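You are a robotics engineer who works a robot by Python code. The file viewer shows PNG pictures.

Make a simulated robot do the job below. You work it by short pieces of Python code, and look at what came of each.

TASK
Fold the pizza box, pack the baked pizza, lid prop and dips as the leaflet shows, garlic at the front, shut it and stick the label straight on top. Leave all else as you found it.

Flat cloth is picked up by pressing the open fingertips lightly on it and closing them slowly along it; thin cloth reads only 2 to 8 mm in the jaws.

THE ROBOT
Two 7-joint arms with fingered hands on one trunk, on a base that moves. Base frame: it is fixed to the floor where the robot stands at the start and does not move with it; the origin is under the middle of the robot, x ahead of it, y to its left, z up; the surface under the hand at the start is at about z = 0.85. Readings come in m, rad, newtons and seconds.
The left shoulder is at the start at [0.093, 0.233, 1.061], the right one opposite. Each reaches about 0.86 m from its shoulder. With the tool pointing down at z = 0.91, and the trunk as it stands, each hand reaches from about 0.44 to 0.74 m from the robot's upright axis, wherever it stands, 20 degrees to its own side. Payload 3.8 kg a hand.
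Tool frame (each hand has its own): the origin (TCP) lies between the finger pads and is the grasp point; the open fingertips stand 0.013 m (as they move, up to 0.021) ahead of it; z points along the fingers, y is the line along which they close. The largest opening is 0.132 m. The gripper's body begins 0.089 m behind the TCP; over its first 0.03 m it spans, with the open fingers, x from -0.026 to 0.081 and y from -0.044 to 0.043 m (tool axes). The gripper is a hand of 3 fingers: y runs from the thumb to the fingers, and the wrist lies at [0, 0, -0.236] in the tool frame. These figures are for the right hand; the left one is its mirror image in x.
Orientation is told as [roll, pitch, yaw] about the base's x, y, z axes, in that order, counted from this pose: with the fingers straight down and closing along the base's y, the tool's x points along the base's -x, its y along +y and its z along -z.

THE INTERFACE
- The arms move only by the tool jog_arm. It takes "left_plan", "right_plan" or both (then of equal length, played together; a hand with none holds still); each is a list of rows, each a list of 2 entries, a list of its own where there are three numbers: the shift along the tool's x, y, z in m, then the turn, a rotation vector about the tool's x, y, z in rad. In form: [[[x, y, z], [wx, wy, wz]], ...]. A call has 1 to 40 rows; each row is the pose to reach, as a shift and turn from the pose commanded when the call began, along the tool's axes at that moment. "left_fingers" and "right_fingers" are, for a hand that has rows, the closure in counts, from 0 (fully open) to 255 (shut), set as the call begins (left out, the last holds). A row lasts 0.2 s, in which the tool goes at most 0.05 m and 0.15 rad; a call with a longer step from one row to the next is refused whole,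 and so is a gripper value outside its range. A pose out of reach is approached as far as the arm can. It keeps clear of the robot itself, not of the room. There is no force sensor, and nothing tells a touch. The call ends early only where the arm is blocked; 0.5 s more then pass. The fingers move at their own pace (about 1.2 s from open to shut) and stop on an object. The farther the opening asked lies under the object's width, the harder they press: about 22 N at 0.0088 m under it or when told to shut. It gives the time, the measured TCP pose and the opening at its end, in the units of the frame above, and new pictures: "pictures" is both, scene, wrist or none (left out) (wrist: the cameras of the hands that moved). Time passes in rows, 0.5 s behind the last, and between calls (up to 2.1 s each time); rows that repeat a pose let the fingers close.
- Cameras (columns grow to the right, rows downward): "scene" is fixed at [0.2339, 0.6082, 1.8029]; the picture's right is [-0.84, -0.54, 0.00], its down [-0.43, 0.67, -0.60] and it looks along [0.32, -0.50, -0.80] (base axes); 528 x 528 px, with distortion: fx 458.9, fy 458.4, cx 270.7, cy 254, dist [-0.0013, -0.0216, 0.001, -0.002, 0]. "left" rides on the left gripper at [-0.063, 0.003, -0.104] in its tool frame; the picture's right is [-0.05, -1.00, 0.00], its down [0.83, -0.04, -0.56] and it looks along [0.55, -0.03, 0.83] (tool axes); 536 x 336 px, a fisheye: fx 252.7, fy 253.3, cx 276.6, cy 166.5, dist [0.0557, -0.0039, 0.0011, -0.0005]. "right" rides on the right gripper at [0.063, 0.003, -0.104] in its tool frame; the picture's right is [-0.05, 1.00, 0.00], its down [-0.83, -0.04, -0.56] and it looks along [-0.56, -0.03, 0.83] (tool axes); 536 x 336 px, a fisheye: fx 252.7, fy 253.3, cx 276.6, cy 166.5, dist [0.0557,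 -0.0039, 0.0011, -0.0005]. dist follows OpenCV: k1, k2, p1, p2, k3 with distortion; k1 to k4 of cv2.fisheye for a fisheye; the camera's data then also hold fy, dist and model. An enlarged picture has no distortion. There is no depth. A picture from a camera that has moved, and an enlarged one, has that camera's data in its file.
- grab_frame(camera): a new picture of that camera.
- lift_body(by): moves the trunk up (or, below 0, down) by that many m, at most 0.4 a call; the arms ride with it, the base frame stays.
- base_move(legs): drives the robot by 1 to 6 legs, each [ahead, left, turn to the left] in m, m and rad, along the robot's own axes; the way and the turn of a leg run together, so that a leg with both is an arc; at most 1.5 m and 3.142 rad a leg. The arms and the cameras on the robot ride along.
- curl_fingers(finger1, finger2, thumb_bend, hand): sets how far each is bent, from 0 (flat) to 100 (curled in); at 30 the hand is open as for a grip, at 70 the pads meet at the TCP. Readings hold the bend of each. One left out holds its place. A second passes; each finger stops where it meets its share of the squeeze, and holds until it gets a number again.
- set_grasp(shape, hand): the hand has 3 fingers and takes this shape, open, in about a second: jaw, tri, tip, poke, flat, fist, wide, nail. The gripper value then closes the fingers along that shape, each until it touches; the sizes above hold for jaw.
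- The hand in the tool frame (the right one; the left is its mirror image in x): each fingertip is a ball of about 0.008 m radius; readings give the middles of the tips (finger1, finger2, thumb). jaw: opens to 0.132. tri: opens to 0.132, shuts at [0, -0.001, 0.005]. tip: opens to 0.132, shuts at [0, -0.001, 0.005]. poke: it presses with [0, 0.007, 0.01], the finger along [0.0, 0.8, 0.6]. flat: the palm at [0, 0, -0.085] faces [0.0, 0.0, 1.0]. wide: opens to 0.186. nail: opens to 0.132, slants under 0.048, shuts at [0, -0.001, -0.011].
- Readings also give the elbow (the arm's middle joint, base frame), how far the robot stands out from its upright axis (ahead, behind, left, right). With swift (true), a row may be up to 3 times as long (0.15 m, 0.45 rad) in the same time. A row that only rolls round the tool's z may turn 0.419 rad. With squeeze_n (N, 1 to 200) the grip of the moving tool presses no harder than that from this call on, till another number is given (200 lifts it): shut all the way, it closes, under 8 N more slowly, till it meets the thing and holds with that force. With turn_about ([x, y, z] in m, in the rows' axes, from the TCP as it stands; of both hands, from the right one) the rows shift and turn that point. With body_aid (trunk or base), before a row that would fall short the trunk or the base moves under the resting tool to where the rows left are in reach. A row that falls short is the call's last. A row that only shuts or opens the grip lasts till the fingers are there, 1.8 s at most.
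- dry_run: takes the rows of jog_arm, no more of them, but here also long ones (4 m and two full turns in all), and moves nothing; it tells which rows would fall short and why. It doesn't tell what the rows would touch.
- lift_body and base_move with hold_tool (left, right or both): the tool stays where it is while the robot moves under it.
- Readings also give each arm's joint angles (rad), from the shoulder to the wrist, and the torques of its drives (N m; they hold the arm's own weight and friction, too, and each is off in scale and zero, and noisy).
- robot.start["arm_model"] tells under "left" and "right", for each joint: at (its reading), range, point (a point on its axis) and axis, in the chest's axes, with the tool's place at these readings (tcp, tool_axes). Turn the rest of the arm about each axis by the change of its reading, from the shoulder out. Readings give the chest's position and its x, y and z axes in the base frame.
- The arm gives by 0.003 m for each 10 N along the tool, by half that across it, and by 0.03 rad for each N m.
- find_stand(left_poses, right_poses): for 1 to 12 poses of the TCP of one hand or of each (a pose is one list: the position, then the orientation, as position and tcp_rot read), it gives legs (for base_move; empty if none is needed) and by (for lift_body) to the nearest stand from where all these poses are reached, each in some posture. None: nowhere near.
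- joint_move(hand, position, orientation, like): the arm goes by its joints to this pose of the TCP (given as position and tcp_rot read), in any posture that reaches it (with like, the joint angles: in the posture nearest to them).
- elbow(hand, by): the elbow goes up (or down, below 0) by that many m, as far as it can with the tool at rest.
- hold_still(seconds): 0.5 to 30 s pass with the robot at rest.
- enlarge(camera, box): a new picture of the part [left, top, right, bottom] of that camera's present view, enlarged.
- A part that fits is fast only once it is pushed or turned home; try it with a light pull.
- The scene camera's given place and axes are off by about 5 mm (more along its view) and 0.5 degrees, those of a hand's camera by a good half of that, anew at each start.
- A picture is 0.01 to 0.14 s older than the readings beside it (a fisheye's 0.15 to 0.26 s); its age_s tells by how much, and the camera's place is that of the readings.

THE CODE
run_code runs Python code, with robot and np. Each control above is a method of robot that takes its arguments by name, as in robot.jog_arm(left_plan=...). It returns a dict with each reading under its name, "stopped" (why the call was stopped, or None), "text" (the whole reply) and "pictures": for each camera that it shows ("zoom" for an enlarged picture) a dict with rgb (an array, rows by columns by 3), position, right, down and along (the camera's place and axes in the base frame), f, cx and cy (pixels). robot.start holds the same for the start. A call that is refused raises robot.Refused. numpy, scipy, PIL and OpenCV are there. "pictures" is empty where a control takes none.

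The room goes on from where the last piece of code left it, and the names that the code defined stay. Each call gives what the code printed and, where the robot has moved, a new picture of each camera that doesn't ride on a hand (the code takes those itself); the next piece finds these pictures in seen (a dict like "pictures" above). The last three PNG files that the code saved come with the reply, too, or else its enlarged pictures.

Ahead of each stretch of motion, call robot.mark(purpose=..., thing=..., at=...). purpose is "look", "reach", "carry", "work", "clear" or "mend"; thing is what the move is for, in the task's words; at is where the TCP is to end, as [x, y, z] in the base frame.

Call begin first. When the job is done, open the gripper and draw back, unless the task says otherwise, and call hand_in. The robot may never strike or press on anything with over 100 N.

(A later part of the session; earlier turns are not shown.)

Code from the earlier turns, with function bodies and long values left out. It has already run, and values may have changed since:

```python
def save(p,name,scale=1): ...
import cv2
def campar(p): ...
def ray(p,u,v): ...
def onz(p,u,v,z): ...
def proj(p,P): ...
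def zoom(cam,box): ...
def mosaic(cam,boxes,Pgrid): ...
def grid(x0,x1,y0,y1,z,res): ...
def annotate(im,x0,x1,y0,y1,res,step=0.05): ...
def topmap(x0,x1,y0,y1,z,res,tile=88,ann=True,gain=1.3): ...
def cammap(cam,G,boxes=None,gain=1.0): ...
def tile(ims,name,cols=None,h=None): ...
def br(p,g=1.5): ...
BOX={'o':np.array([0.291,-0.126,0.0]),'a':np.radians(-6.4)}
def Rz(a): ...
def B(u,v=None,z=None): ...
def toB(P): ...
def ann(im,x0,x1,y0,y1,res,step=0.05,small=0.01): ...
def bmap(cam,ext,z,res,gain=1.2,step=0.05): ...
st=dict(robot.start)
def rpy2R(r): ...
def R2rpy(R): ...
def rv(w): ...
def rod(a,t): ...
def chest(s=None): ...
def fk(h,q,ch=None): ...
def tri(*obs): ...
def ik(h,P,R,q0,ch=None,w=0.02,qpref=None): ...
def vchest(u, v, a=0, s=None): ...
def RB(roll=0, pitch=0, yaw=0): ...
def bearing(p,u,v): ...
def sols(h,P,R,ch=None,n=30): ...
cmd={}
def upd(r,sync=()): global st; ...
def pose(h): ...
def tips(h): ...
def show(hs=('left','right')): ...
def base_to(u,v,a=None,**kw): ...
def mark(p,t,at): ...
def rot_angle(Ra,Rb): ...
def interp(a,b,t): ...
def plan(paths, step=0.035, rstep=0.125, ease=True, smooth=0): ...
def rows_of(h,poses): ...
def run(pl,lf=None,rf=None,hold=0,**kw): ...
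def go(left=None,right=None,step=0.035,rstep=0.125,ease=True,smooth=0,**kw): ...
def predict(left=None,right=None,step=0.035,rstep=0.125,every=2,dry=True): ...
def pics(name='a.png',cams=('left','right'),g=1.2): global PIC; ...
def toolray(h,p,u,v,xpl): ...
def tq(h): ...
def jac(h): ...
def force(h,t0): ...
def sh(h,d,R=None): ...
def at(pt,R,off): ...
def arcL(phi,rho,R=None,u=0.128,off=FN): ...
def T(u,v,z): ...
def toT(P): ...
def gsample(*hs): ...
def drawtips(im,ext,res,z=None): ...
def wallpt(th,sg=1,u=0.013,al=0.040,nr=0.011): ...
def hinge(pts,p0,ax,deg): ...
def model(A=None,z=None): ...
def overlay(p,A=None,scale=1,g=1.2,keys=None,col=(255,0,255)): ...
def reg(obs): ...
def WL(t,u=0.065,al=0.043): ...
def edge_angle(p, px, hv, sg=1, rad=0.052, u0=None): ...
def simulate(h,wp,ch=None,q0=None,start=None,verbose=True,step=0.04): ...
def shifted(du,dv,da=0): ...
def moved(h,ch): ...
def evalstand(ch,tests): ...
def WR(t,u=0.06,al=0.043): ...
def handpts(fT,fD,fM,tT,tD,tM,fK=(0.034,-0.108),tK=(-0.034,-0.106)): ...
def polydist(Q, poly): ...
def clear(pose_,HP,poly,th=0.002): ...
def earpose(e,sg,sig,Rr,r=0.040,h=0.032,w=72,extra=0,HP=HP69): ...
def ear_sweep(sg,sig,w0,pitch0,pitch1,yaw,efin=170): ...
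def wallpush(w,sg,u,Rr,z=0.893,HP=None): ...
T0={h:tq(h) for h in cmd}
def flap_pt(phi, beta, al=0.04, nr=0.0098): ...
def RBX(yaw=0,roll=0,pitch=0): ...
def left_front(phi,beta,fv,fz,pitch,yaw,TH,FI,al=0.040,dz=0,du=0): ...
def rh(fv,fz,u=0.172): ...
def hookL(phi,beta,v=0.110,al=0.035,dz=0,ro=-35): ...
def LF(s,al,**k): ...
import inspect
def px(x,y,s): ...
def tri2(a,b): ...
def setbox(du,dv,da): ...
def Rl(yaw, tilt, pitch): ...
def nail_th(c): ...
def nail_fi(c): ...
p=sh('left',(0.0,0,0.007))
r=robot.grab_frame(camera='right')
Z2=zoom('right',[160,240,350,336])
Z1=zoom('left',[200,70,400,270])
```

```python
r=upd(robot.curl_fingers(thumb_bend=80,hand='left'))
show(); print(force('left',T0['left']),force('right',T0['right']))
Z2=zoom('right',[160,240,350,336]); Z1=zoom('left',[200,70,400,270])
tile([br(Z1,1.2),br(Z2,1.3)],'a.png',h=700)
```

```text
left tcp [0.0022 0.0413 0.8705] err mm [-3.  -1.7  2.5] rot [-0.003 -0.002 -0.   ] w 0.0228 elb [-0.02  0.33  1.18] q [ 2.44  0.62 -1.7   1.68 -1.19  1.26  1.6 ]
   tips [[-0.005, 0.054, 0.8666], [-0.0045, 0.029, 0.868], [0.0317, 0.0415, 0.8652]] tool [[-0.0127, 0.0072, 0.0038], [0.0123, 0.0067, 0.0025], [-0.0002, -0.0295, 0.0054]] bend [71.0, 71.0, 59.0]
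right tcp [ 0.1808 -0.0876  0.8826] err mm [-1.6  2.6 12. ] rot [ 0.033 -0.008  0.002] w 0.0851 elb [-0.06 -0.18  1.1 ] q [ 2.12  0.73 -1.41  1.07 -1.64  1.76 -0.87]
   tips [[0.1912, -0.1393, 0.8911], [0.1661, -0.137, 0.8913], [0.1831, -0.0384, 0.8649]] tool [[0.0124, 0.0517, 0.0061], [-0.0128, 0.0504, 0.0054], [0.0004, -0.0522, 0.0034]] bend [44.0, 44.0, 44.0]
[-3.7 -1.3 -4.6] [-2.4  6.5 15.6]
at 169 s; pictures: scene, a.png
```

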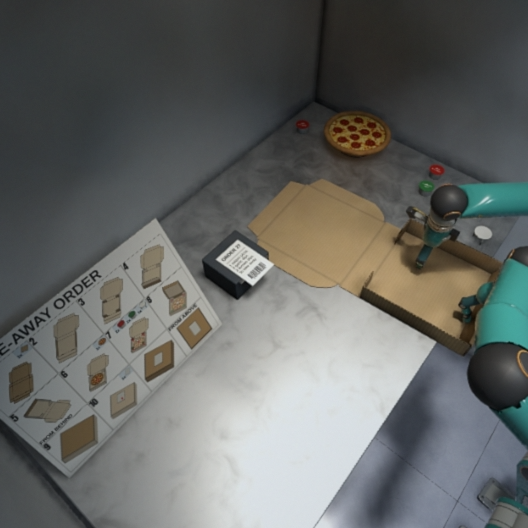

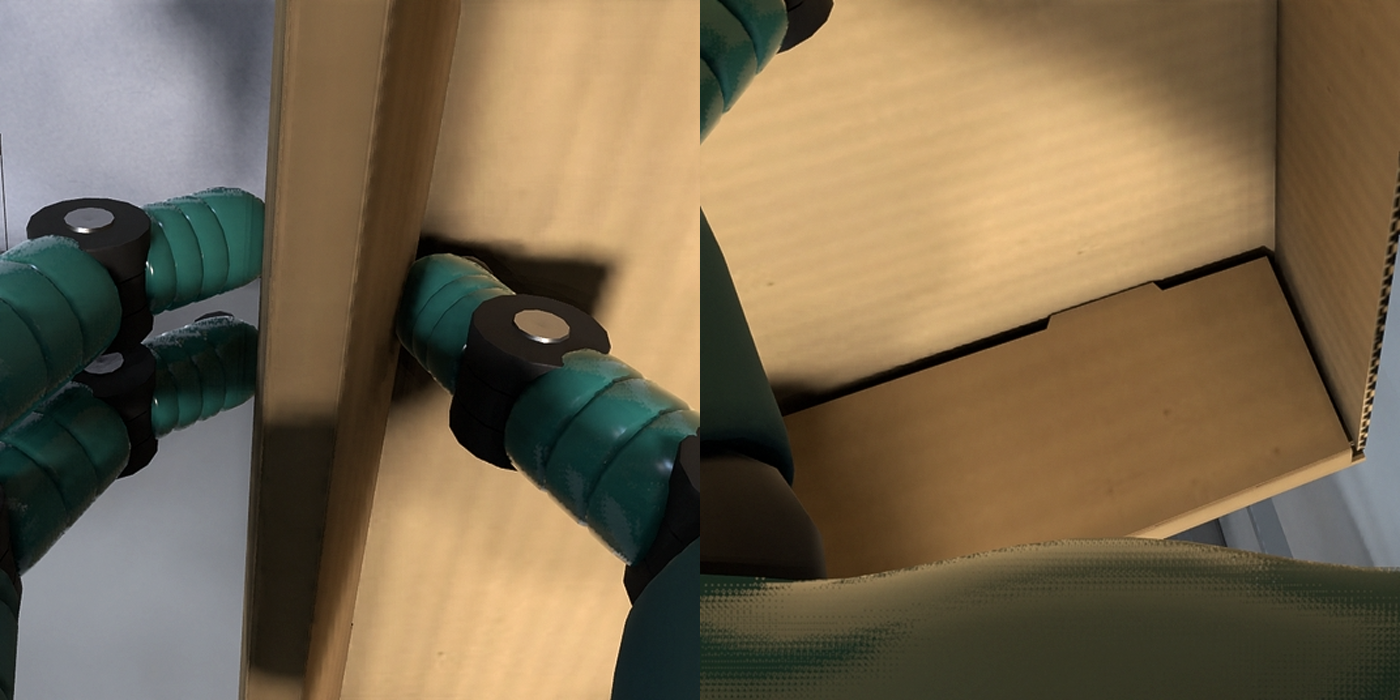

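```python
r=upd(robot.curl_fingers(finger1=90,finger2=90,hand='left'))
show()
THc=(0,-0.0295,0.0054)
c0=toB(cmd['left'][0]+cmd['left'][1]@np.array(THc)); print(c0)
# thumb up relative to the fingers: turn about box v
Ra=Rl(90,0,-4)
print([toB(np.array([0,0,0])+B(0,0,0)+Ra@np.array(t)).round(4) for t in (THc,(0,0.007,0.003))])
p=at((c0[0]-0.013,c0[1],c0[2]+0.005),Ra,THc)
mark('work','inner flap of the front wall, tabs into the slots',p[0])
r=run({'left':[interp(cmd['left'],p,t) for t in (0.33,0.67,1)]},hold=1)
show(); print(force('left',T0['left']),force('right',T0['right']))
Z2=zoom('right',[160,240,350,336]); Z1=zoom('left',[200,70,400,270])
tile([br(Z1,1.2),br(Z2,1.3)],'a.png',h=700)
```

```text
left tcp [0.0019 0.0415 0.8695] err mm [-3.3 -1.5  1.5] rot [-0.003 -0.002 -0.   ] w 0.0224 elb [-0.02  0.33  1.18] q [ 2.44  0.62 -1.7   1.68 -1.19  1.26  1.6 ]
   tips [[-0.0049, 0.0536, 0.8668], [-0.0037, 0.0301, 0.8664], [0.0314, 0.0417, 0.8642]] tool [[-0.0121, 0.0068, 0.0027], [0.0114, 0.0056, 0.0031], [-0.0002, -0.0295, 0.0054]] bend [71.0, 71.0, 58.0]
right tcp [ 0.1808 -0.0876  0.8826] err mm [-1.6  2.6 12. ] rot [ 0.033 -0.008  0.002] w 0.0851 elb [-0.06 -0.18  1.1 ] q [ 2.12  0.73 -1.41  1.07 -1.64  1.76 -0.87]
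   tips [[0.1912, -0.1393, 0.8911], [0.1661, -0.137, 0.8913], [0.1831, -0.0384, 0.8649]] tool [[0.0124, 0.0517, 0.0061], [-0.0128, 0.0504, 0.0054], [0.0004, -0.0522, 0.0034]] bend [44.0, 44.0, 44.0]
[0.034667 0.043    0.8626  ]
[array([ 0.0298,  0.    , -0.0033]), array([-0.0068, -0.    , -0.0035])]
left tcp [-0.0052  0.0428  0.871 ] err mm [ 3.  -0.2  0.1] rot [-0.003 -0.006 -0.   ] w 0.0225 elb [-0.02  0.33  1.19] q [ 2.48  0.62 -1.72  1.77 -1.25  1.23  1.7 ]
   tips [[-0.0042, 0.0552, 0.8704], [-0.0047, 0.0306, 0.8723], [0.0311, 0.0421, 0.8685]] tool [[-0.0124, -0.0009, 0.0006], [0.0122, -0.0006, -0.0012], [0.0007, -0.036, 0.0053]] bend [75.0, 75.0, 57.0]
right tcp [ 0.1824 -0.0854  0.8818] err mm [-0.   4.8 11.2] rot [ 0.035 -0.004  0.007] w 0.085 elb [-0.06 -0.19  1.1 ] q [ 2.12  0.73 -1.4   1.07 -1.64  1.76 -0.87]
   tips [[0.1931, -0.1371, 0.8902], [0.168, -0.1349, 0.8905], [0.1844, -0.0362, 0.8642]] tool [[0.0124, 0.0517, 0.0061], [-0.0128, 0.0504, 0.0054], [0.0004, -0.0522, 0.0034]] bend [44.0, 44.0, 44.0]
[ 5.2 -3.6 -9.5] [-5.3  6.7 17.6]
at 171 s; pictures: scene, a.png
```

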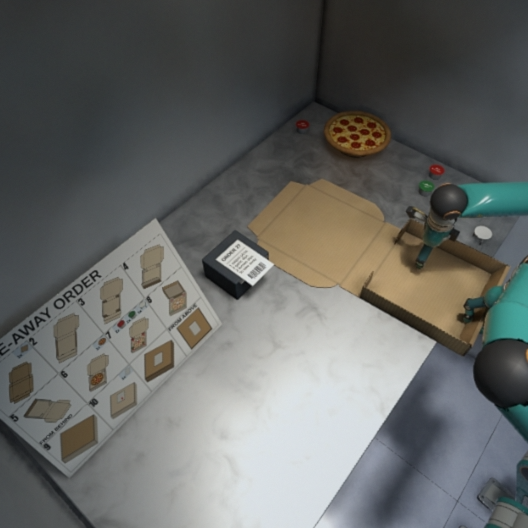

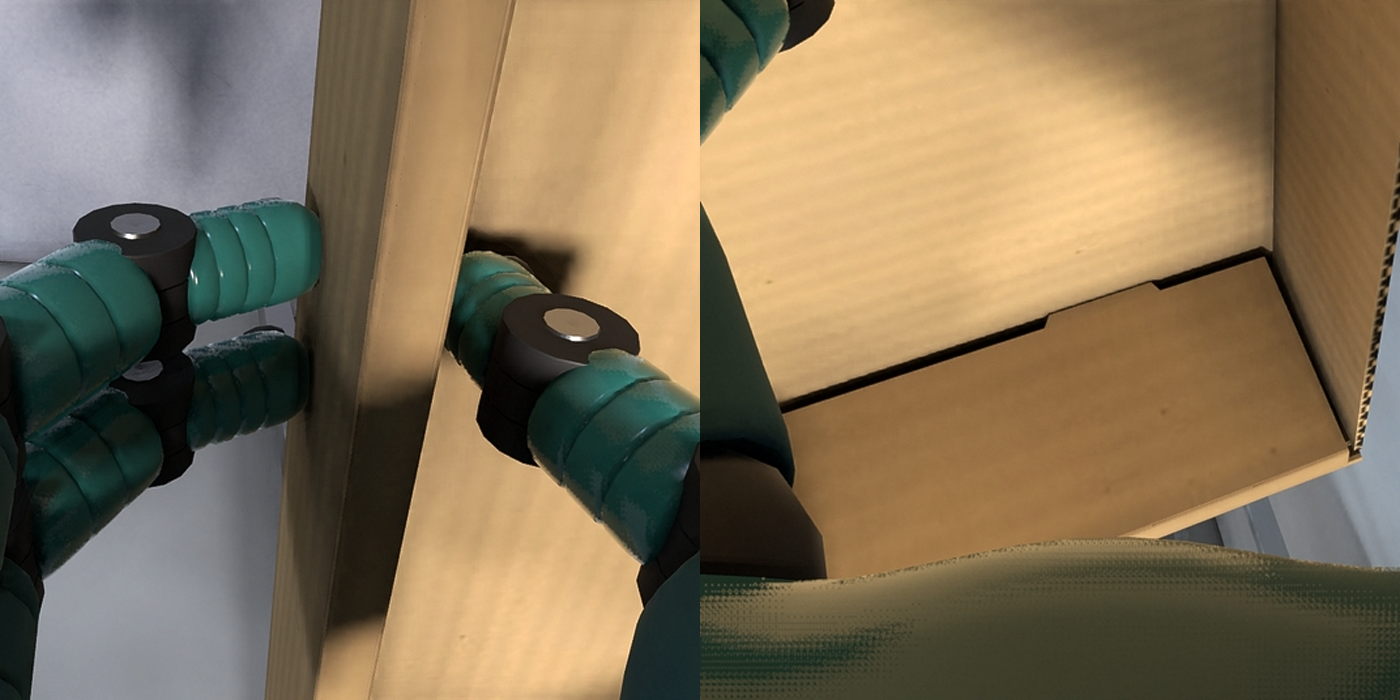

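```python
pics('a.png')
S=robot.grab_frame(camera='scene')['pictures']['scene']
cl=proj(S,B(0.003,0.124,0.905))[0]; cr=proj(S,B(0.003,-0.124,0.905))[0]; print(cl,cr)
ZS1=zoom('scene',[cl[0]-22,cl[1]-22,cl[0]+22,cl[1]+22]); ZS2=zoom('scene',[cr[0]-22,cr[1]-22,min(528,cr[0]+22),cr[1]+22])
e=proj(PIC['left'],B(0.003,-0.124,0.905))[0]; e2=proj(PIC['right'],B(0.003,-0.124,0.905))[0]; print(e,e2)
ZL=zoom('left',[max(0,e[0]-35),266,e[0]+35,336]); ZR=zoom('right',[e2[0]-25,286,e2[0]+25,336])
tile([br(ZS1,1.3),br(ZS2,1.5),br(ZL,1.2),br(ZR,1.3)],'b.png',cols=2,h=536)
```

```text
[470.57823052 345.49185728] [508.27325955 267.94504471]
[278.46542122 343.25222708] [337.80724475 321.15421688]
at 171 s; pictures: a.png, b.png
```

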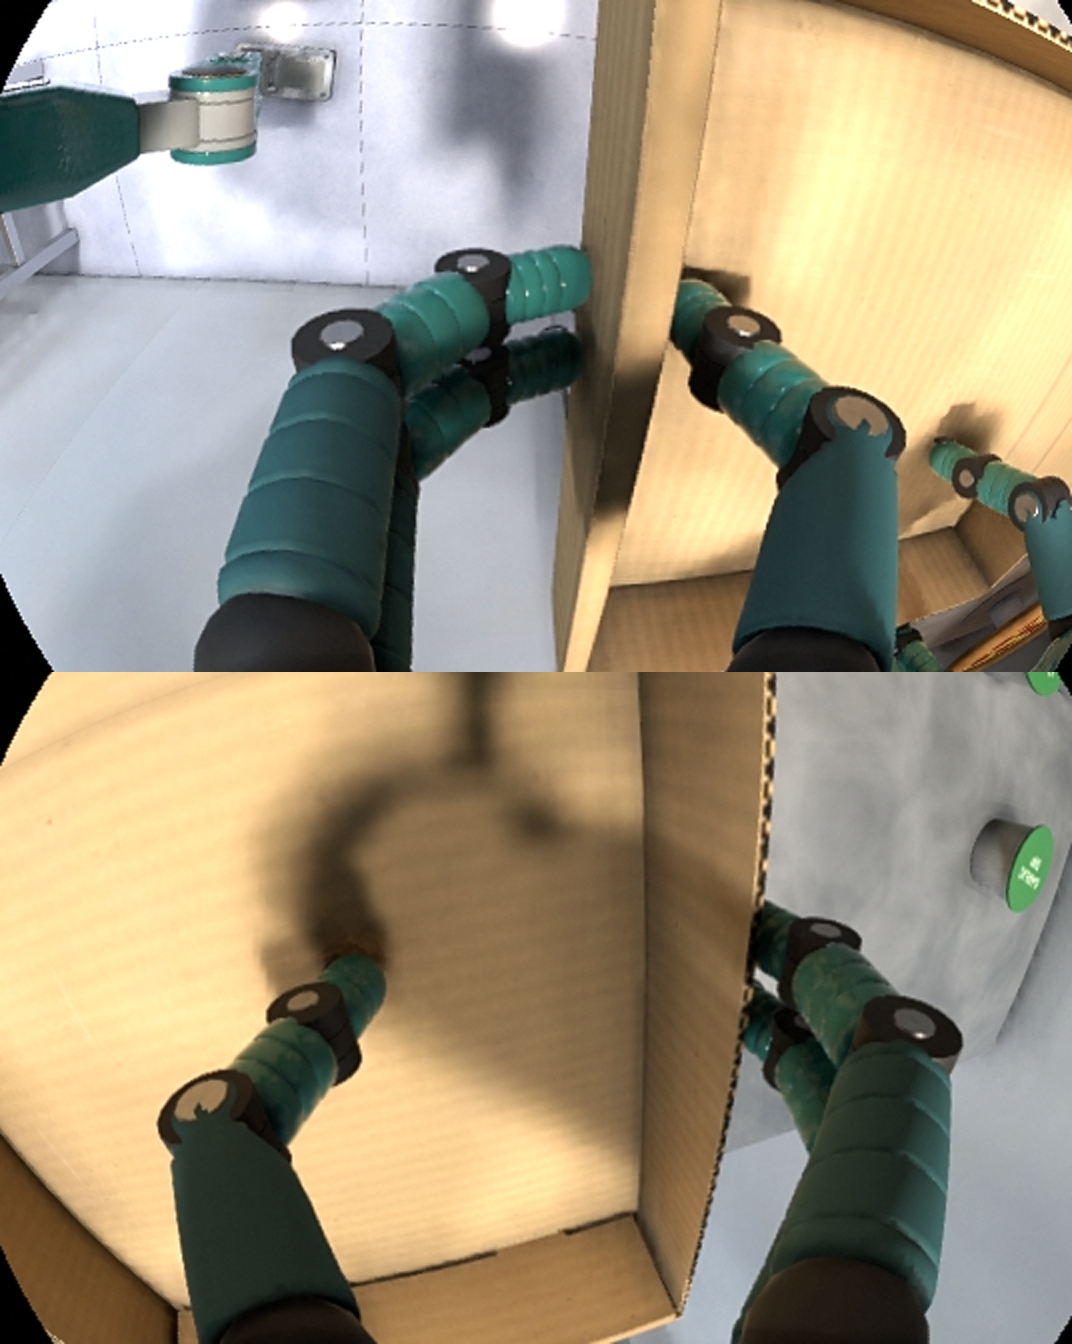

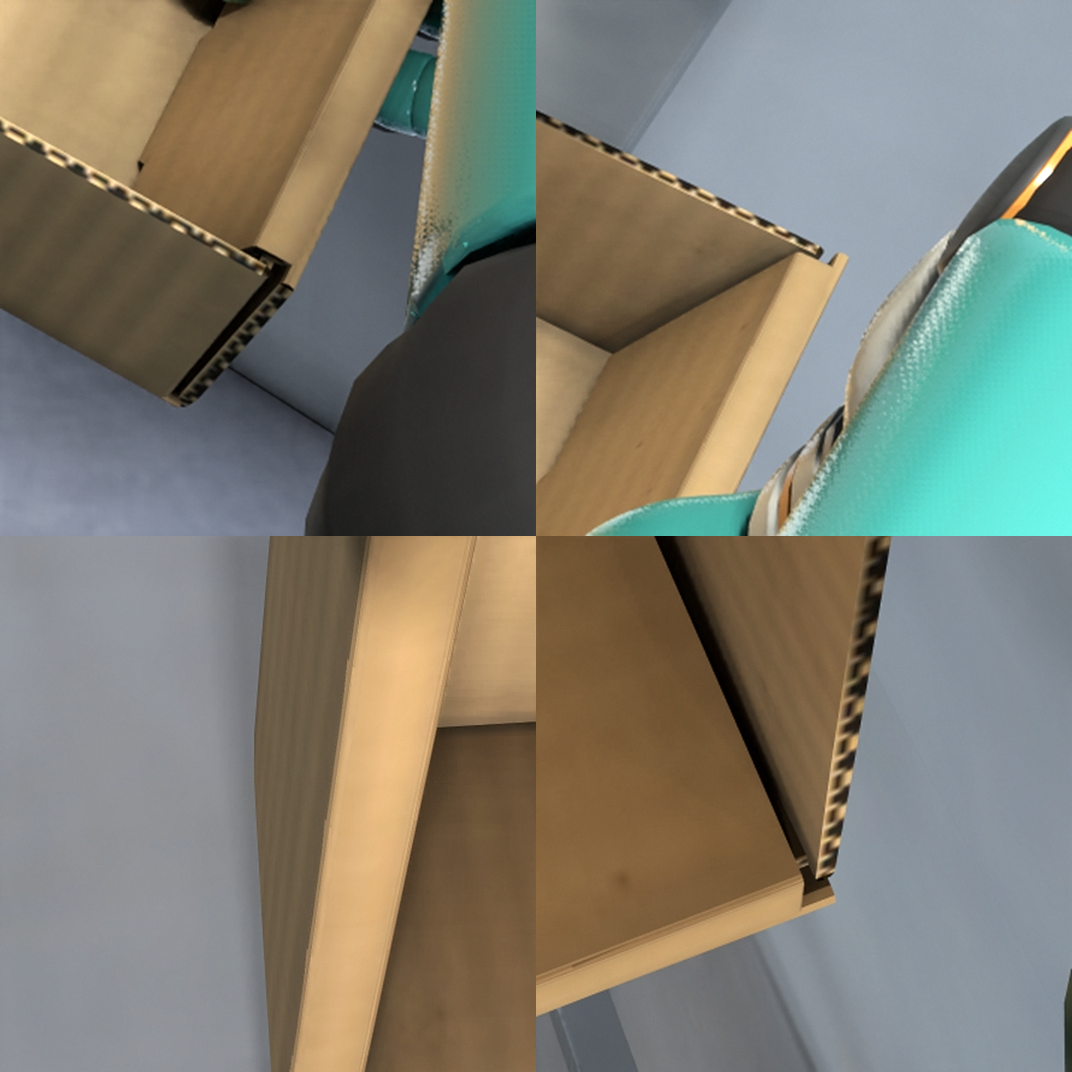

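```python
def inplane(p,x,y,v):
    d=ray(p,x,y)[0]; o=toB(np.array(p['position'])); d=Rz(-BOX['a'])@d; return o+d*(v-o[1])/d[1]
def crop(p,x,y,h=60,s=5,g=1.4): return cv2.resize(br(p,g)[y-h:y+h,x-h:x+h],None,fx=s,fy=s,interpolation=cv2.INTER_CUBIC)
tile([crop(ZS1,265,275),crop(ZS2,280,265),crop(ZR,280,345)],'a.png',h=600)
for nm,p,pts,v in (('S2',ZS2,[(261,253),(296,265),(289,250),(76,352),(310,254)],-0.124),('R',ZR,[(267,342),(266,371),(291,340)],-0.124),('S1',ZS1,[(256,247),(290,264),(293,285),(180,406),(272,268),(165,396)],0.127)):
    print(nm,[inplane(p,x,y,v).round(4)[[0,2]].tolist() for x,y in pts])
```

```text
S2 [[0.0081, 0.9087], [0.0016, 0.9099], [0.0043, 0.9129], [0.026, 0.8583], [0.0007, 0.9144]]
R [[0.0043, 0.9048], [-0.0018, 0.9054], [0.0143, 0.9087]]
S1 [[0.0077, 0.9136], [0.0016, 0.9141], [-0.0009, 0.9087], [0.0011, 0.8546], [0.0035, 0.9102], [0.0042, 0.855]]
at 171 s; pictures: a.png
```

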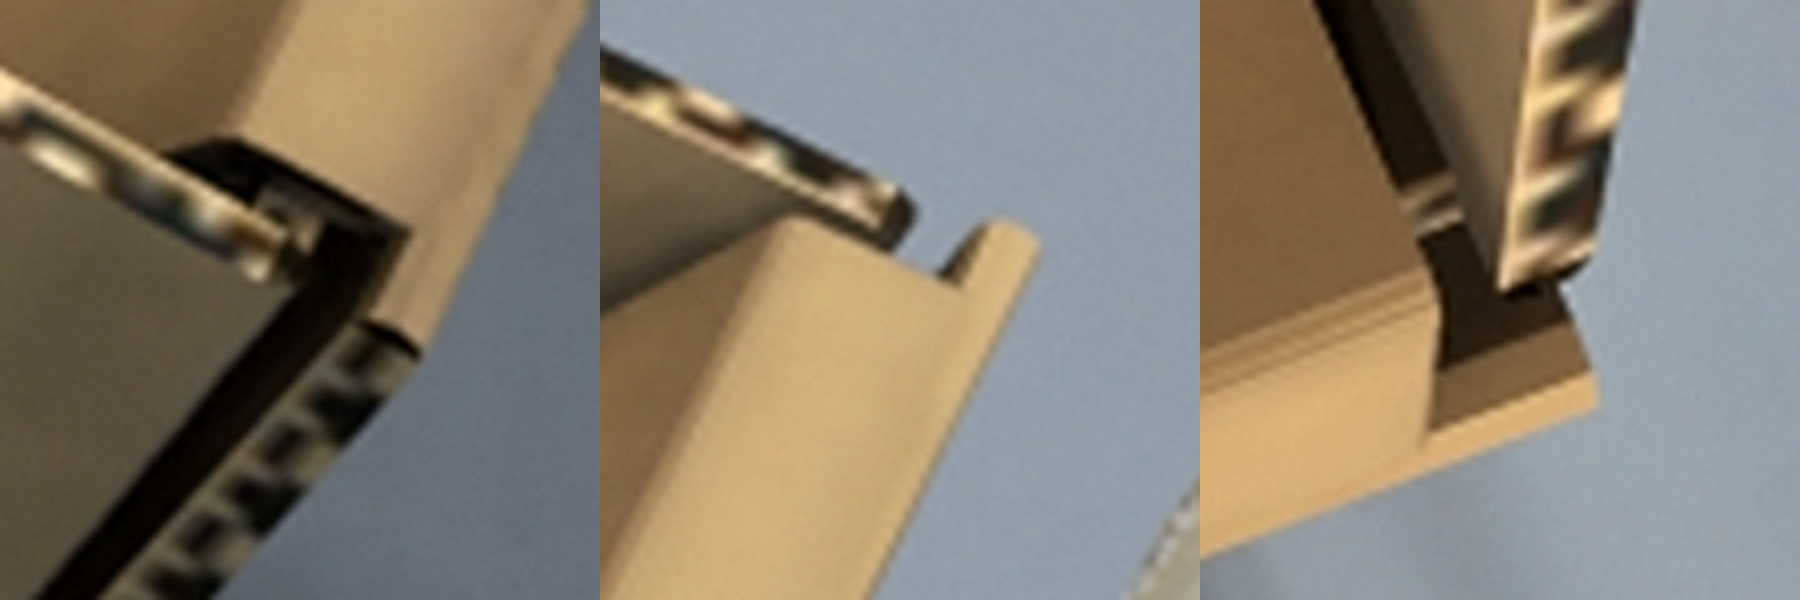

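```python
FIc=(0,-0.001,0.0)
c0=toB(cmd['left'][0]+cmd['left'][1]@np.array(FIc)); print(c0)
p=at((c0[0]-0.002,c0[1],c0[2]-0.004),Rl(90,0,-17),FIc)
simulate('left',[p])
mark('work','inner flap of the front wall, tabs into the slots',p[0])
r=run({'left':[interp(cmd['left'],p,t) for t in (0.25,0.5,0.75,1)]},hold=2)
show(); print(force('left',T0['left']),force('right',T0['right']))
Z2=zoom('right',[160,240,350,336]); Z1=zoom('left',[200,70,400,270])
tile([br(Z1,1.2),br(Z2,1.3)],'a.png',h=700)
```

```text
[-0.00714026  0.043       0.87099879]
   0 [ 2.56  0.58 -1.77  1.93 -1.47  1.2   1.96] elbT [-0.25  0.31  1.22] wrT [-0.27  0.04  1.09] e 0.0 0.0
left min vT 0.036 err 0.0 margin 0.41 elb zmin 1.22
left tcp [-0.008   0.0415  0.8681] err mm [ 2.1 -1.5  1.4] rot [-0.006  0.001 -0.   ] w 0.0206 elb [-0.04  0.31  1.22] q [ 2.57  0.57 -1.8   1.92 -1.47  1.17  1.95]
   tips [[-0.0056, 0.0537, 0.8707], [-0.0052, 0.0297, 0.8711], [0.028, 0.0408, 0.8735]] tool [[-0.0122, -0.0031, -0.0019], [0.0118, -0.0035, -0.002], [0.0007, -0.036, 0.0053]] bend [76.0, 76.0, 57.0]
right tcp [ 0.1824 -0.0854  0.8816] err mm [-0.   4.8 11. ] rot [ 0.035 -0.004  0.007] w 0.0849 elb [-0.06 -0.19  1.1 ] q [ 2.12  0.72 -1.41  1.07 -1.64  1.76 -0.87]
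   tips [[0.1931, -0.1371, 0.89], [0.168, -0.1349, 0.8903], [0.1844, -0.0362, 0.864]] tool [[0.0124, 0.0517, 0.0061], [-0.0128, 0.0504, 0.0054], [0.0004, -0.0522, 0.0034]] bend [44.0, 44.0, 44.0]
[ 5.9 -3.1 -7.9] [-5.8  6.5 16.7]
at 173 s; pictures: scene, a.png
```

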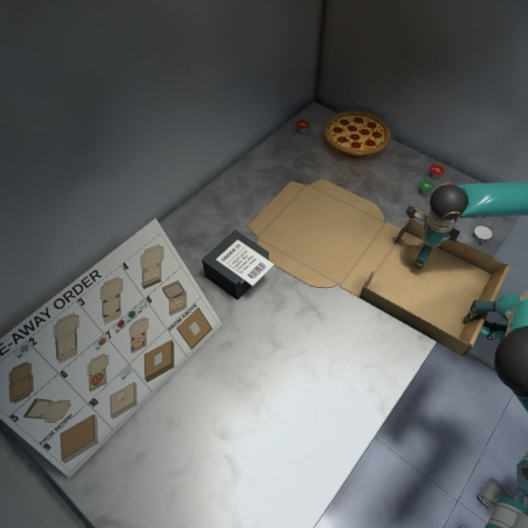

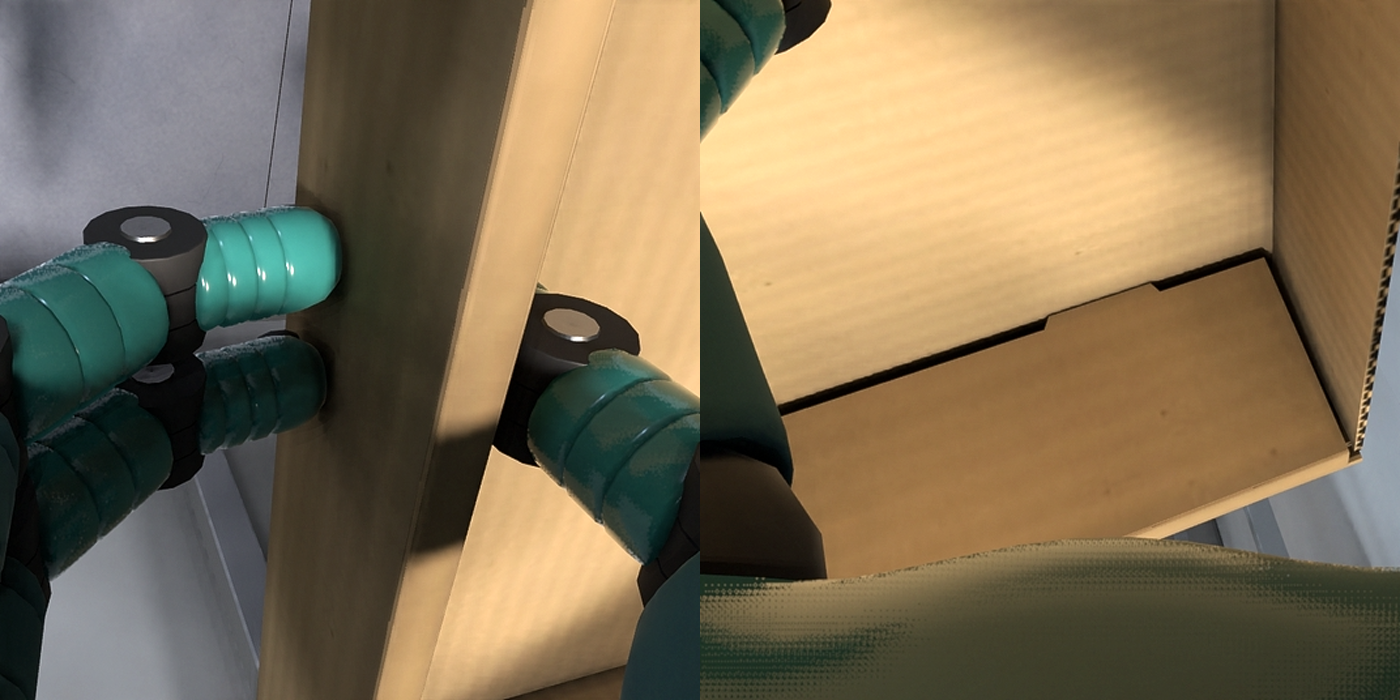

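```python
R1=sh('right',(0,0,-0.005)); p=sh('left',(-0.016,0,0.001))
mark('work','inner flap of the front wall, tabs into the slots',p[0])
r=run({'left':[interp(cmd['left'],p,t) for t in (0.1,0.4,0.7,1)],'right':[R1]*4},hold=1)
show(); print(force('left',T0['left']),force('right',T0['right']))
Z2=zoom('right',[160,240,350,336]); Z1=zoom('left',[200,70,400,270])
tile([br(Z1,1.2),br(Z2,1.3)],'a.png',h=700)
```

```text
left tcp [-0.0181  0.0424  0.8668] err mm [ 8.  -0.6 -0.9] rot [-0.001 -0.008  0.002] w 0.0205 elb [-0.04  0.31  1.22] q [ 2.58  0.56 -1.79  1.95 -1.47  1.18  1.99]
   tips [[-0.0086, 0.0545, 0.879], [-0.0078, 0.0301, 0.8798], [0.025, 0.0423, 0.8727]] tool [[-0.0121, -0.0127, -0.0088], [0.0123, -0.0137, -0.0093], [0.0002, -0.0429, 0.0073]] bend [82.0, 82.0, 45.0]
right tcp [ 0.1804 -0.0847  0.88  ] err mm [-2.   5.5 14.4] rot [ 0.047 -0.003  0.02 ] w 0.0858 elb [-0.06 -0.19  1.1 ] q [ 2.11  0.73 -1.4   1.08 -1.63  1.75 -0.88]
   tips [[0.1919, -0.1364, 0.8877], [0.1667, -0.1345, 0.8881], [0.1813, -0.0366, 0.8625]] tool [[0.0124, 0.0517, 0.0061], [-0.0128, 0.0504, 0.0054], [0.0, -0.051, 0.0042]] bend [44.0, 44.0, 44.0]
[13.5 -4.6 -7.9] [-13.1   6.2  26.1]
at 174 s; pictures: scene, a.png
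```

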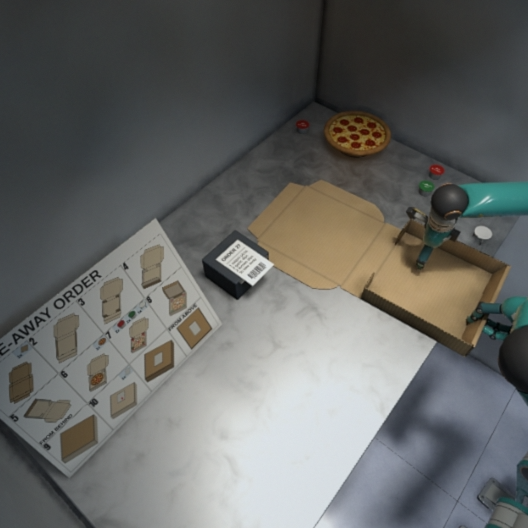

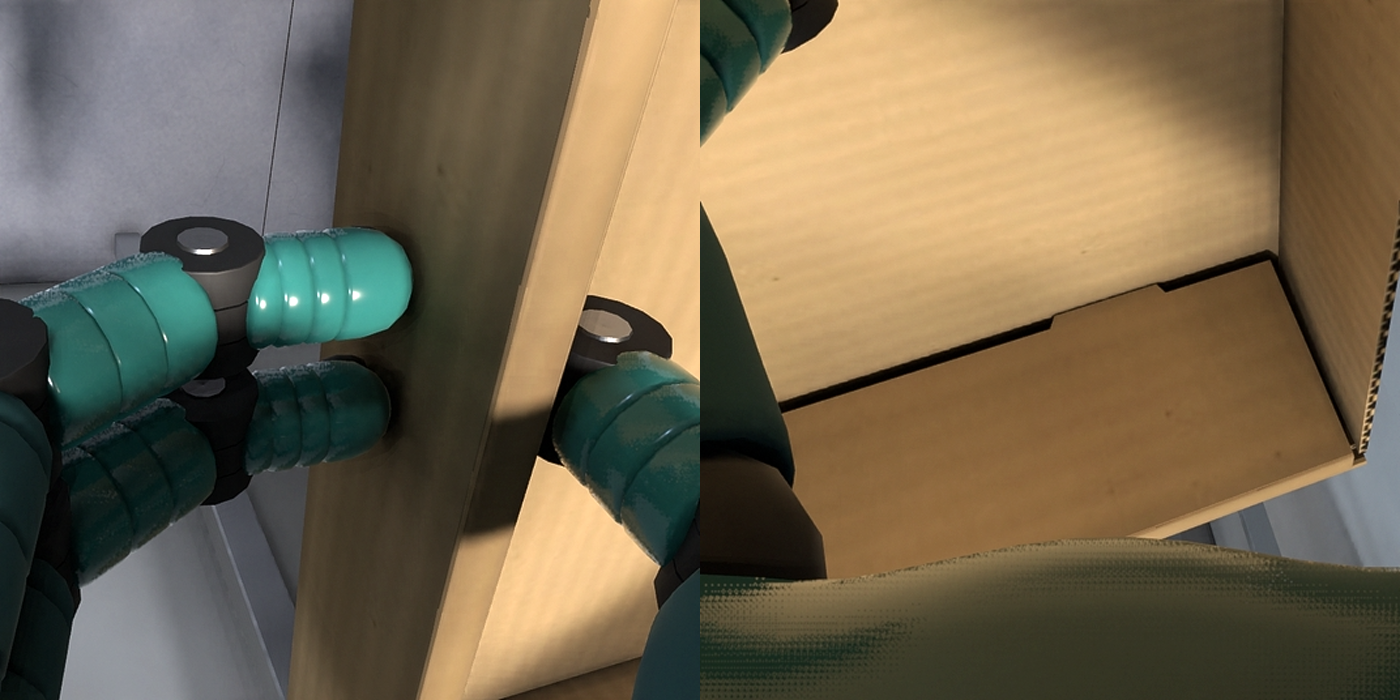

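```python
import re
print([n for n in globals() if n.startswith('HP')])
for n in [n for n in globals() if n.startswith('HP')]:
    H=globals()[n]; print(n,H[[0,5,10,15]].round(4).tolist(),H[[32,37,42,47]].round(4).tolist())
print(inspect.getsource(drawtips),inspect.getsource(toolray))
pics('a.png')
```

```text
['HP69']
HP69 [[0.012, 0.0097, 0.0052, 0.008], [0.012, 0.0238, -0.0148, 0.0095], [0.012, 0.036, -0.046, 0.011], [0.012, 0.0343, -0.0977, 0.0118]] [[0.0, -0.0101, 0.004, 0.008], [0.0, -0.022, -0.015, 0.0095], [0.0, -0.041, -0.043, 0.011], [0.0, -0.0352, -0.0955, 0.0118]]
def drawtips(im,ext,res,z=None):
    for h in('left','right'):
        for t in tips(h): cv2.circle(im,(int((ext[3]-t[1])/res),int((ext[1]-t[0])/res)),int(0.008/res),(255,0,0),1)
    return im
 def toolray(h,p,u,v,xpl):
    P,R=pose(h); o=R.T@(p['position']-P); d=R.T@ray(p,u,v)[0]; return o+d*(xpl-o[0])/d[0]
at 174 s; pictures: a.png
```

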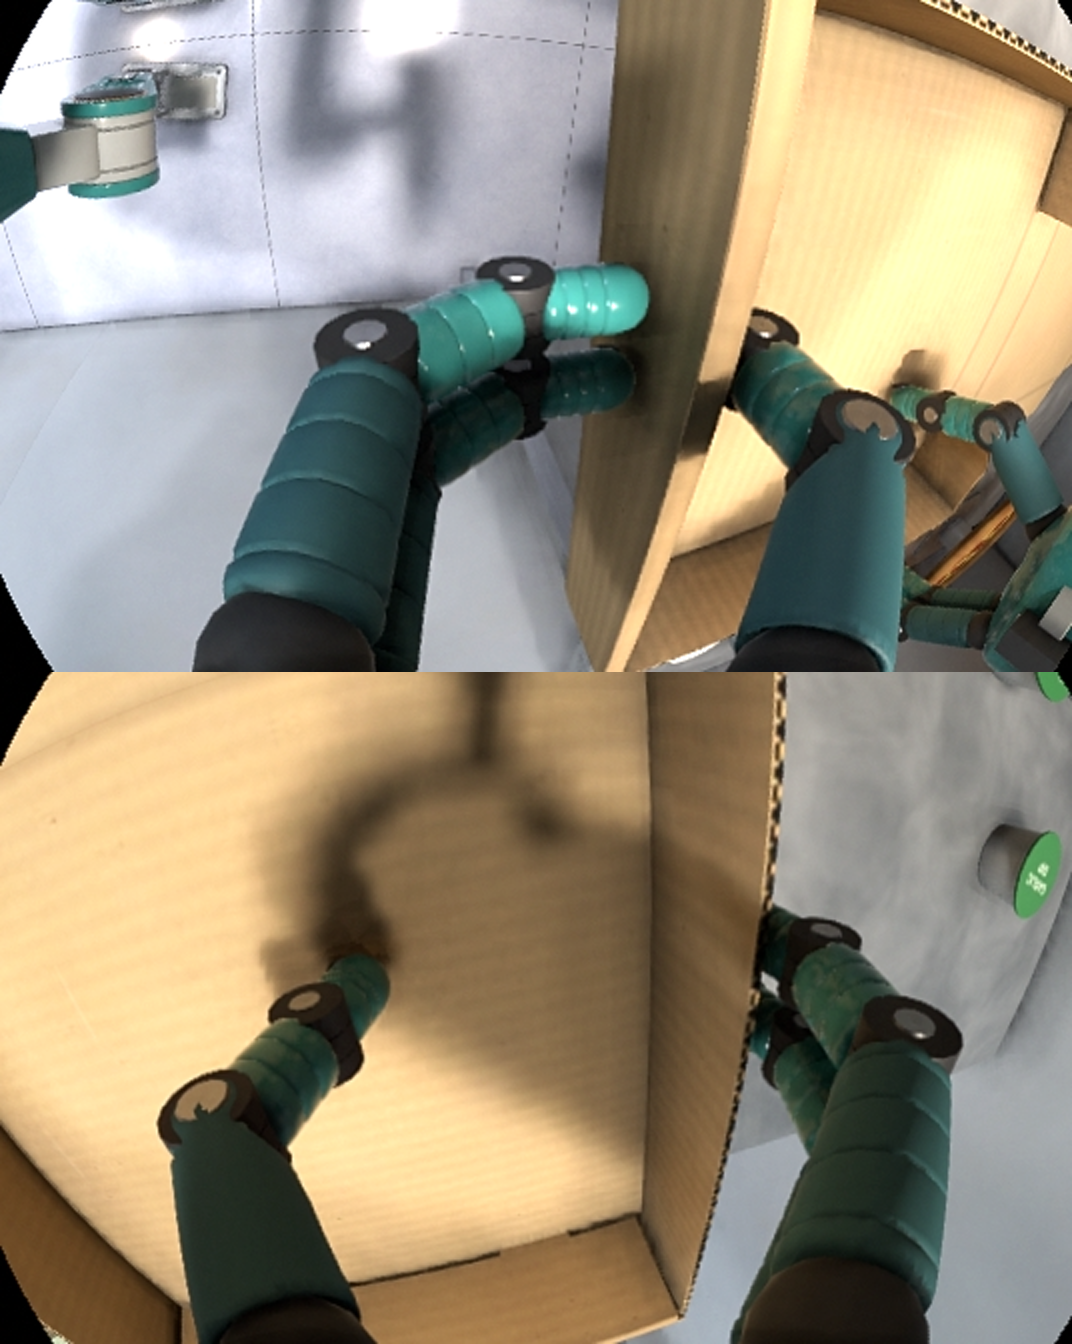

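```python
for nm,h,x,y,xp in (('LtD','left',765,327,-0.009),('LtM','left',870,412,-0.0105),('LfD','left',514,272,-0.021),('LfM','left',367,335,-0.0225),('RtD','right',303,999-672,0.009),('RtM','right',203,1098-672,0.0105),('RfD','right',823,931-672,0.021),('RfM','right',912,1021-672,0.0225)):
    t=toolray(h,PIC[h],x/2-.25,y/2-.25,xp); P,R=pose(h); print(nm,t.round(4),toB(P+R@np.array([0,t[1],t[2]])).round(3))
def boxpts(xr,yr,zr,n=5,r=0.0): return np.array([[x,y,z,r] for x in np.linspace(*xr,n) for y in np.linspace(*yr,n+3) for z in np.linspace(*zr,n)])
PALM=boxpts((-.028,.028),(-.046,.046),(-.138,-.087))
def hdist(pa,Ha,pb,Hb):
    A=pa[0]+Ha[:,:3]@pa[1].T; Bq=pb[0]+Hb[:,:3]@pb[1].T
    D=np.linalg.norm(A[:,None]-Bq[None],axis=2)-Ha[:,3][:,None]-Hb[:,3][None]; i=np.unravel_index(D.argmin(),D.shape); return round(D.min(),4),Ha[i[0],:3].round(3),Hb[i[1],:3].round(3)
HL=np.vstack([handpts((-0.005,-0.003),(0.016,-0.015),(0.034,-0.046),(-0.036,0.005),(-0.046,-0.017),(-0.056,-0.047)),PALM])
HR=np.vstack([handpts((0.047,0.005),(0.054,-0.018),(0.060,-0.050),(-0.048,0.004),(-0.053,-0.018),(-0.062,-0.050)),PALM])
TR=(0,-0.048,0.004)
for pl_ in (-17,-25,-32):
  for pr in (15,22,28):
    pL=at((-0.006,0.042,0.878),Rl(90,0,pl_),(0,-0.005,-0.003)); Rr=RB(yaw=187.2,pitch=pr)
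    o=[]
    for u in (0.030,0.014):
        pR=at((u,0.084,0.864),Rr,TR); o.append(hdist(pL,HL,pR,HR)[0])
    q,e,er,pts=ik('right',*pR,np.array(st['right_joint angles']),None,0.01); ql,el,_,_=ik('left',*pL,np.array(st['left_joint angles']),None,0.01)
    print(pl_,pr,o,q.round(2),round(e,4),ql.round(2))
print([toB(pR[0]+pR[1]@np.array(t)).round(4) for t in (TR,(-0.012,0.047,0.005),(0.012,0.047,0.005))])
```

```text
LtD [-0.009  -0.046  -0.0183] [0.02  0.043 0.898]
LtM [-0.0105 -0.0565 -0.0471] [0.022 0.043 0.929]
LfD [-0.021   0.0072 -0.023 ] [-0.032  0.042  0.887]
LfM [-0.0225  0.0267 -0.0473] [-0.058  0.042  0.904]
RtD [ 0.009  -0.0567 -0.014 ] [ 0.182 -0.026  0.878]
RtM [ 0.0105 -0.0628 -0.0483] [ 0.182 -0.011  0.91 ]
RfD [ 0.021   0.0564 -0.0162] [ 0.18  -0.135  0.91 ]
RfM [ 0.0225  0.0557 -0.0501] [ 0.18  -0.125  0.943]
-17 15 [np.float64(0.0047), np.float64(-0.0055)] [ 2.02  0.8  -1.28  1.6  -1.26  1.71 -0.56] 0.0 [ 2.58  0.57 -1.78  1.92 -1.45  1.19  1.95]
-17 22 [np.float64(0.0128), np.float64(0.0002)] [ 2.01  0.75 -1.28  1.46 -1.19  1.79 -0.62] 0.0 [ 2.58  0.57 -1.78  1.92 -1.45  1.19  1.95]
-17 28 [np.float64(0.0195), np.float64(0.0067)] [ 2.    0.7  -1.28  1.34 -1.14  1.86 -0.67] 0.0 [ 2.58  0.57 -1.78  1.92 -1.45  1.19  1.95]
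-25 15 [np.float64(0.0097), np.float64(-0.0012)] [ 2.02  0.8  -1.28  1.6  -1.26  1.71 -0.56] 0.0 [ 2.62  0.53 -1.82  1.99 -1.58  1.2   2.11]
-25 22 [np.float64(0.0168), np.float64(0.0055)] [ 2.01  0.75 -1.28  1.46 -1.19  1.79 -0.62] 0.0 [ 2.62  0.53 -1.82  1.99 -1.58  1.2   2.11]
-25 28 [np.float64(0.0239), np.float64(0.0108)] [ 2.    0.7  -1.28  1.34 -1.14  1.86 -0.67] 0.0 [ 2.62  0.53 -1.82  1.99 -1.58  1.2   2.11]
-32 15 [np.float64(0.0127), np.float64(0.0026)] [ 2.02  0.8  -1.28  1.6  -1.26  1.71 -0.56] 0.0 [ 2.65  0.48 -1.84  2.05 -1.7   1.24  2.25]
-32 22 [np.float64(0.0217), np.float64(0.0088)] [ 2.01  0.75 -1.28  1.46 -1.19  1.79 -0.62] 0.0 [ 2.65  0.48 -1.84  2.05 -1.7   1.24  2.25]
-32 28 [np.float64(0.0299), np.float64(0.0152)] [ 2.    0.7  -1.28  1.34 -1.14  1.86 -0.67] 0.0 [ 2.65  0.48 -1.84  2.05 -1.7   1.24  2.25]
[array([0.014, 0.084, 0.864]), array([ 0.0135, -0.0118,  0.8631]), array([ 0.0346, -0.0087,  0.8519])]
at 174 s; pictures: none, as the robot has not moved
```

```python
FIc=(0,-0.010,-0.007); TR=(0,-0.052,0.004)
c0=toB(cmd['left'][0]+cmd['left'][1]@np.array(FIc)); print(c0)
pL=at((c0[0]+0.011,c0[1],c0[2]-0.001),Rl(90,0,-22),FIc)
Rr=RB(yaw=187.1,pitch=24)
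w0=cmd['right']; w1=sh('right',(0,0,0.012)); w2=sh('right',(0,-0.002,0.052))
w3=at((0.12,0.04,0.925),RB(yaw=185,pitch=12,roll=-6),TR); w4=at((0.062,0.086,0.905),Rr,TR); w5=at((0.045,0.087,0.880),Rr,TR)
wp=[w1,w2,w3,w4,w5]
pl=plan({'right':wp},step=[0.012,0.03,0.035,0.035,0.025],smooth=0.5)
HR=np.vstack([handpts((0.051,0.005),(0.056,-0.016),(0.057,-0.050),(-0.052,0.004),(-0.057,-0.014),(-0.063,-0.048)),PALM])
M=model()
for p in pl['right']: print(toB(p[0]).round(3),hdist(pL,HL,p,HR)[0],[round(clear(p,HR[:48],M[k_]),3) for k_ in ('wr','wl','inn')])
simulate('right',wp)
```

```text
[-0.01858012  0.043       0.87732427]
[ 0.182 -0.09   0.871] 0.1394 [-0.001, 0.129, 0.141]
[ 0.182 -0.091  0.891] 0.1423 [0.003, 0.131, 0.146]
[ 0.179 -0.087  0.915] 0.1442 [0.013, 0.131, 0.148]
[ 0.162 -0.063  0.923] 0.1282 [0.018, 0.115, 0.136]
[ 0.144 -0.036  0.928] 0.103 [0.037, 0.096, 0.121]
[ 0.124 -0.01   0.93 ] 0.078 [0.06, 0.075, 0.102]
[0.1   0.01  0.921] 0.0558 [0.076, 0.054, 0.077]
[0.076 0.029 0.908] 0.042 [0.089, 0.034, 0.05]
[0.059 0.035 0.891] 0.0358 [0.093, 0.023, 0.029]
[0.052 0.035 0.881] 0.0335 [0.093, 0.021, 0.02]
   0 [ 2.12  0.71 -1.42  1.06 -1.66  1.77 -0.87] elbT [-0.24 -0.19  1.1 ] wrT [-0.01 -0.01  1.1 ] e 0.0 0.0
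   1 [ 2.18  0.72 -1.41  1.03 -1.64  1.82 -0.9 ] elbT [-0.25 -0.19  1.12] wrT [-0.01 -0.01  1.14] e 0.0 0.0
   2 [ 2.17  0.66 -1.29  1.04 -1.39  1.93 -0.91] elbT [-0.24 -0.17  1.12] wrT [-0.02  0.02  1.16] e 0.0 0.0
   3 [ 2.08  0.63 -1.23  1.12 -1.21  1.96 -0.79] elbT [-0.24 -0.17  1.09] wrT [-0.03  0.04  1.12] e 0.0 0.0
   4 [ 2.02  0.67 -1.24  1.24 -1.22  1.9  -0.73] elbT [-0.24 -0.18  1.07] wrT [-0.05  0.04  1.1 ] e 0.0 0.0
right min vT -0.188 err 0.0 margin 0.05 elb zmin 1.07
at 174 s; pictures: none, as the robot has not moved
```

```python
w3=at((0.12,0.04,0.925),RB(yaw=185,pitch=6,roll=-6),TR); w4=at((0.062,0.086,0.905),RB(yaw=187,pitch=17),TR); w5=at((0.045,0.087,0.879),Rr,TR)
wp=[w1,w2,w3,w4,w5]
pl=plan({'right':wp},step=[0.012,0.03,0.035,0.035,0.025],smooth=0.5)
pr=[cmd['right']]*2+pl['right']; pll=[interp(cmd['left'],pL,t) for t in (0.5,1)]+[pL]*len(pl['right'])
mark('reach','inner flap of the front wall',w5[0])
r=run({'left':pll,'right':pr})
r=upd(robot.curl_fingers(finger1=95,hand='right'))
show(); TZ={h:tq(h) for h in ('left','right')}
pics('a.png')
```

```text
left tcp [-0.013   0.0422  0.8667] err mm [ 1.3 -0.8  0.6] rot [0.    0.002 0.001] w 0.0205 elb [-0.05  0.3   1.23] q [ 2.62  0.54 -1.82  1.98 -1.54  1.18  2.08]
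   tips [[-0.0048, 0.0543, 0.8814], [-0.0051, 0.0296, 0.8823], [0.0283, 0.0421, 0.8757]] tool [[-0.0121, -0.0131, -0.0106], [0.0126, -0.0131, -0.0115], [0.0002, -0.0416, 0.007]] bend [82.0, 82.0, 37.0]
right tcp [0.0524 0.0365 0.8798] err mm [-0.1  1.1 -0.2] rot [ 0.001 -0.002 -0.004] w 0.0409 elb [-0.06 -0.18  1.1 ] q [ 2.11  0.7  -1.38  1.26 -1.11  1.81 -0.75]
   tips [[0.0652, 0.0361, 0.88], [0.0441, -0.015, 0.8774], [0.0441, 0.0883, 0.8779]] tool [[0.0115, 0.0018, -0.0054], [-0.0128, 0.0504, 0.0054], [-0.0005, -0.0522, 0.0052]] bend [75.0, 44.0, 45.0]
at 179 s; pictures: scene, a.png
```

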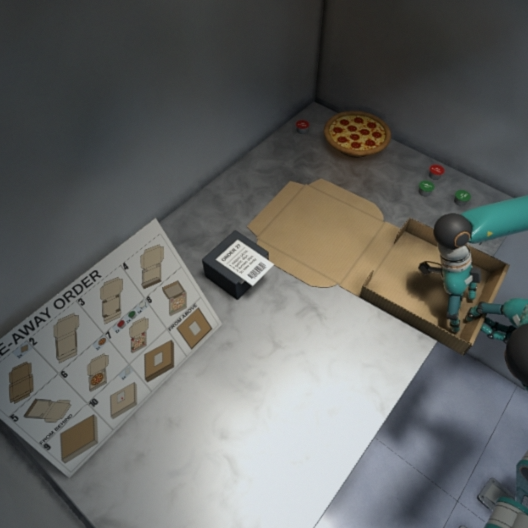

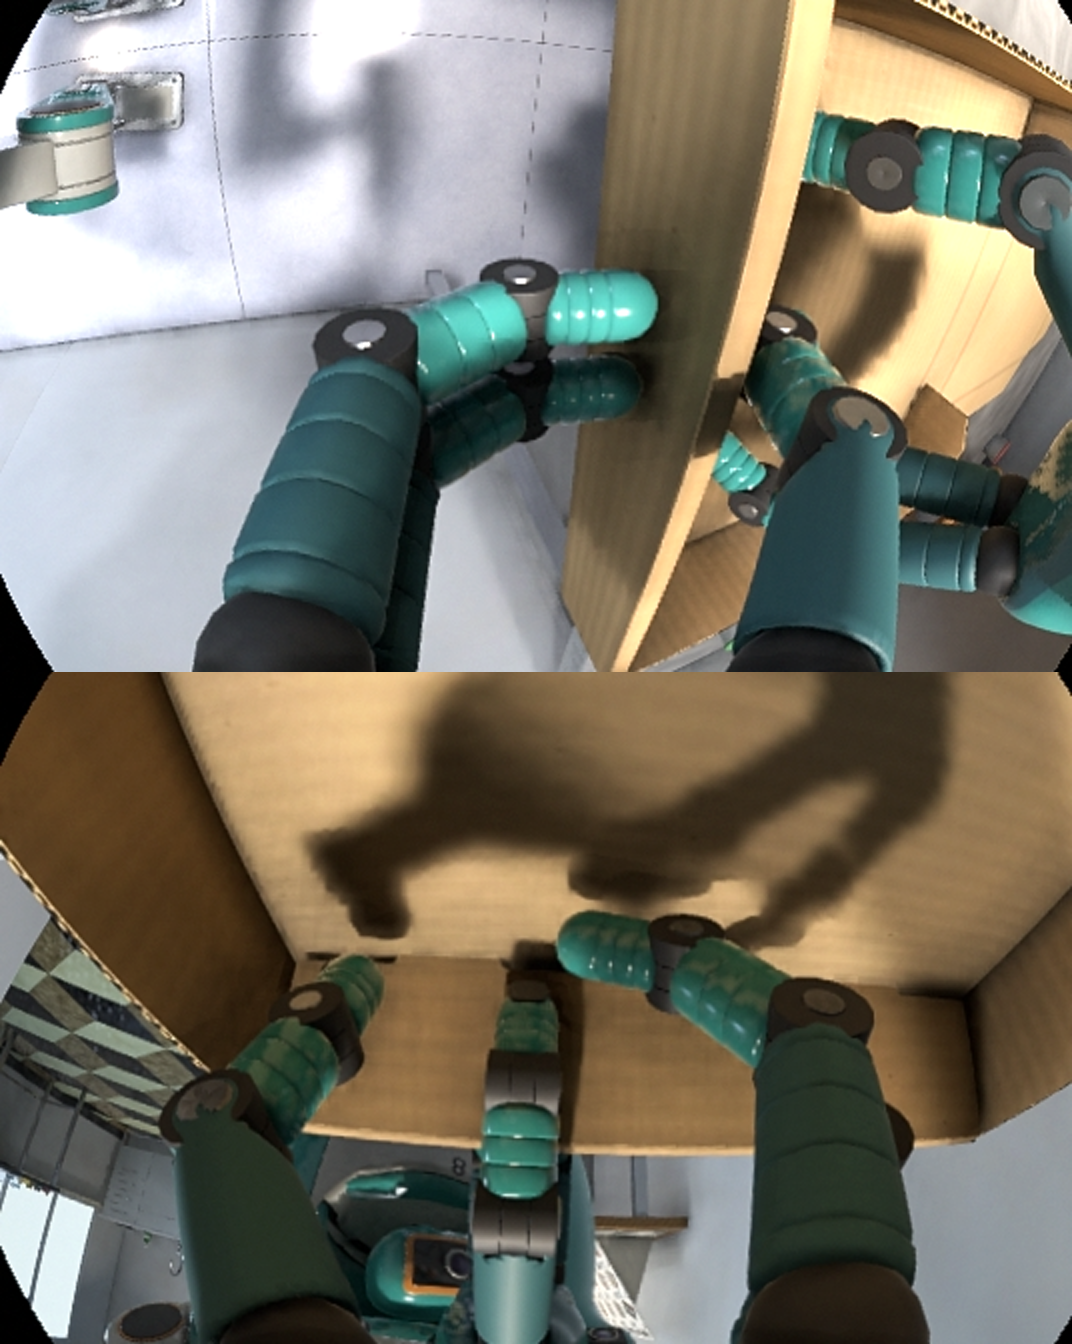

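```python
Za=zoom('right',[130,110,270,180]); Zb=zoom('right',[380,125,520,255]); pics('b.png',('right',))
tile([br(Za,1.6),br(Zb,1.6)],'a.png',h=800)
```

```text
at 179 s; pictures: b.png, a.png
```

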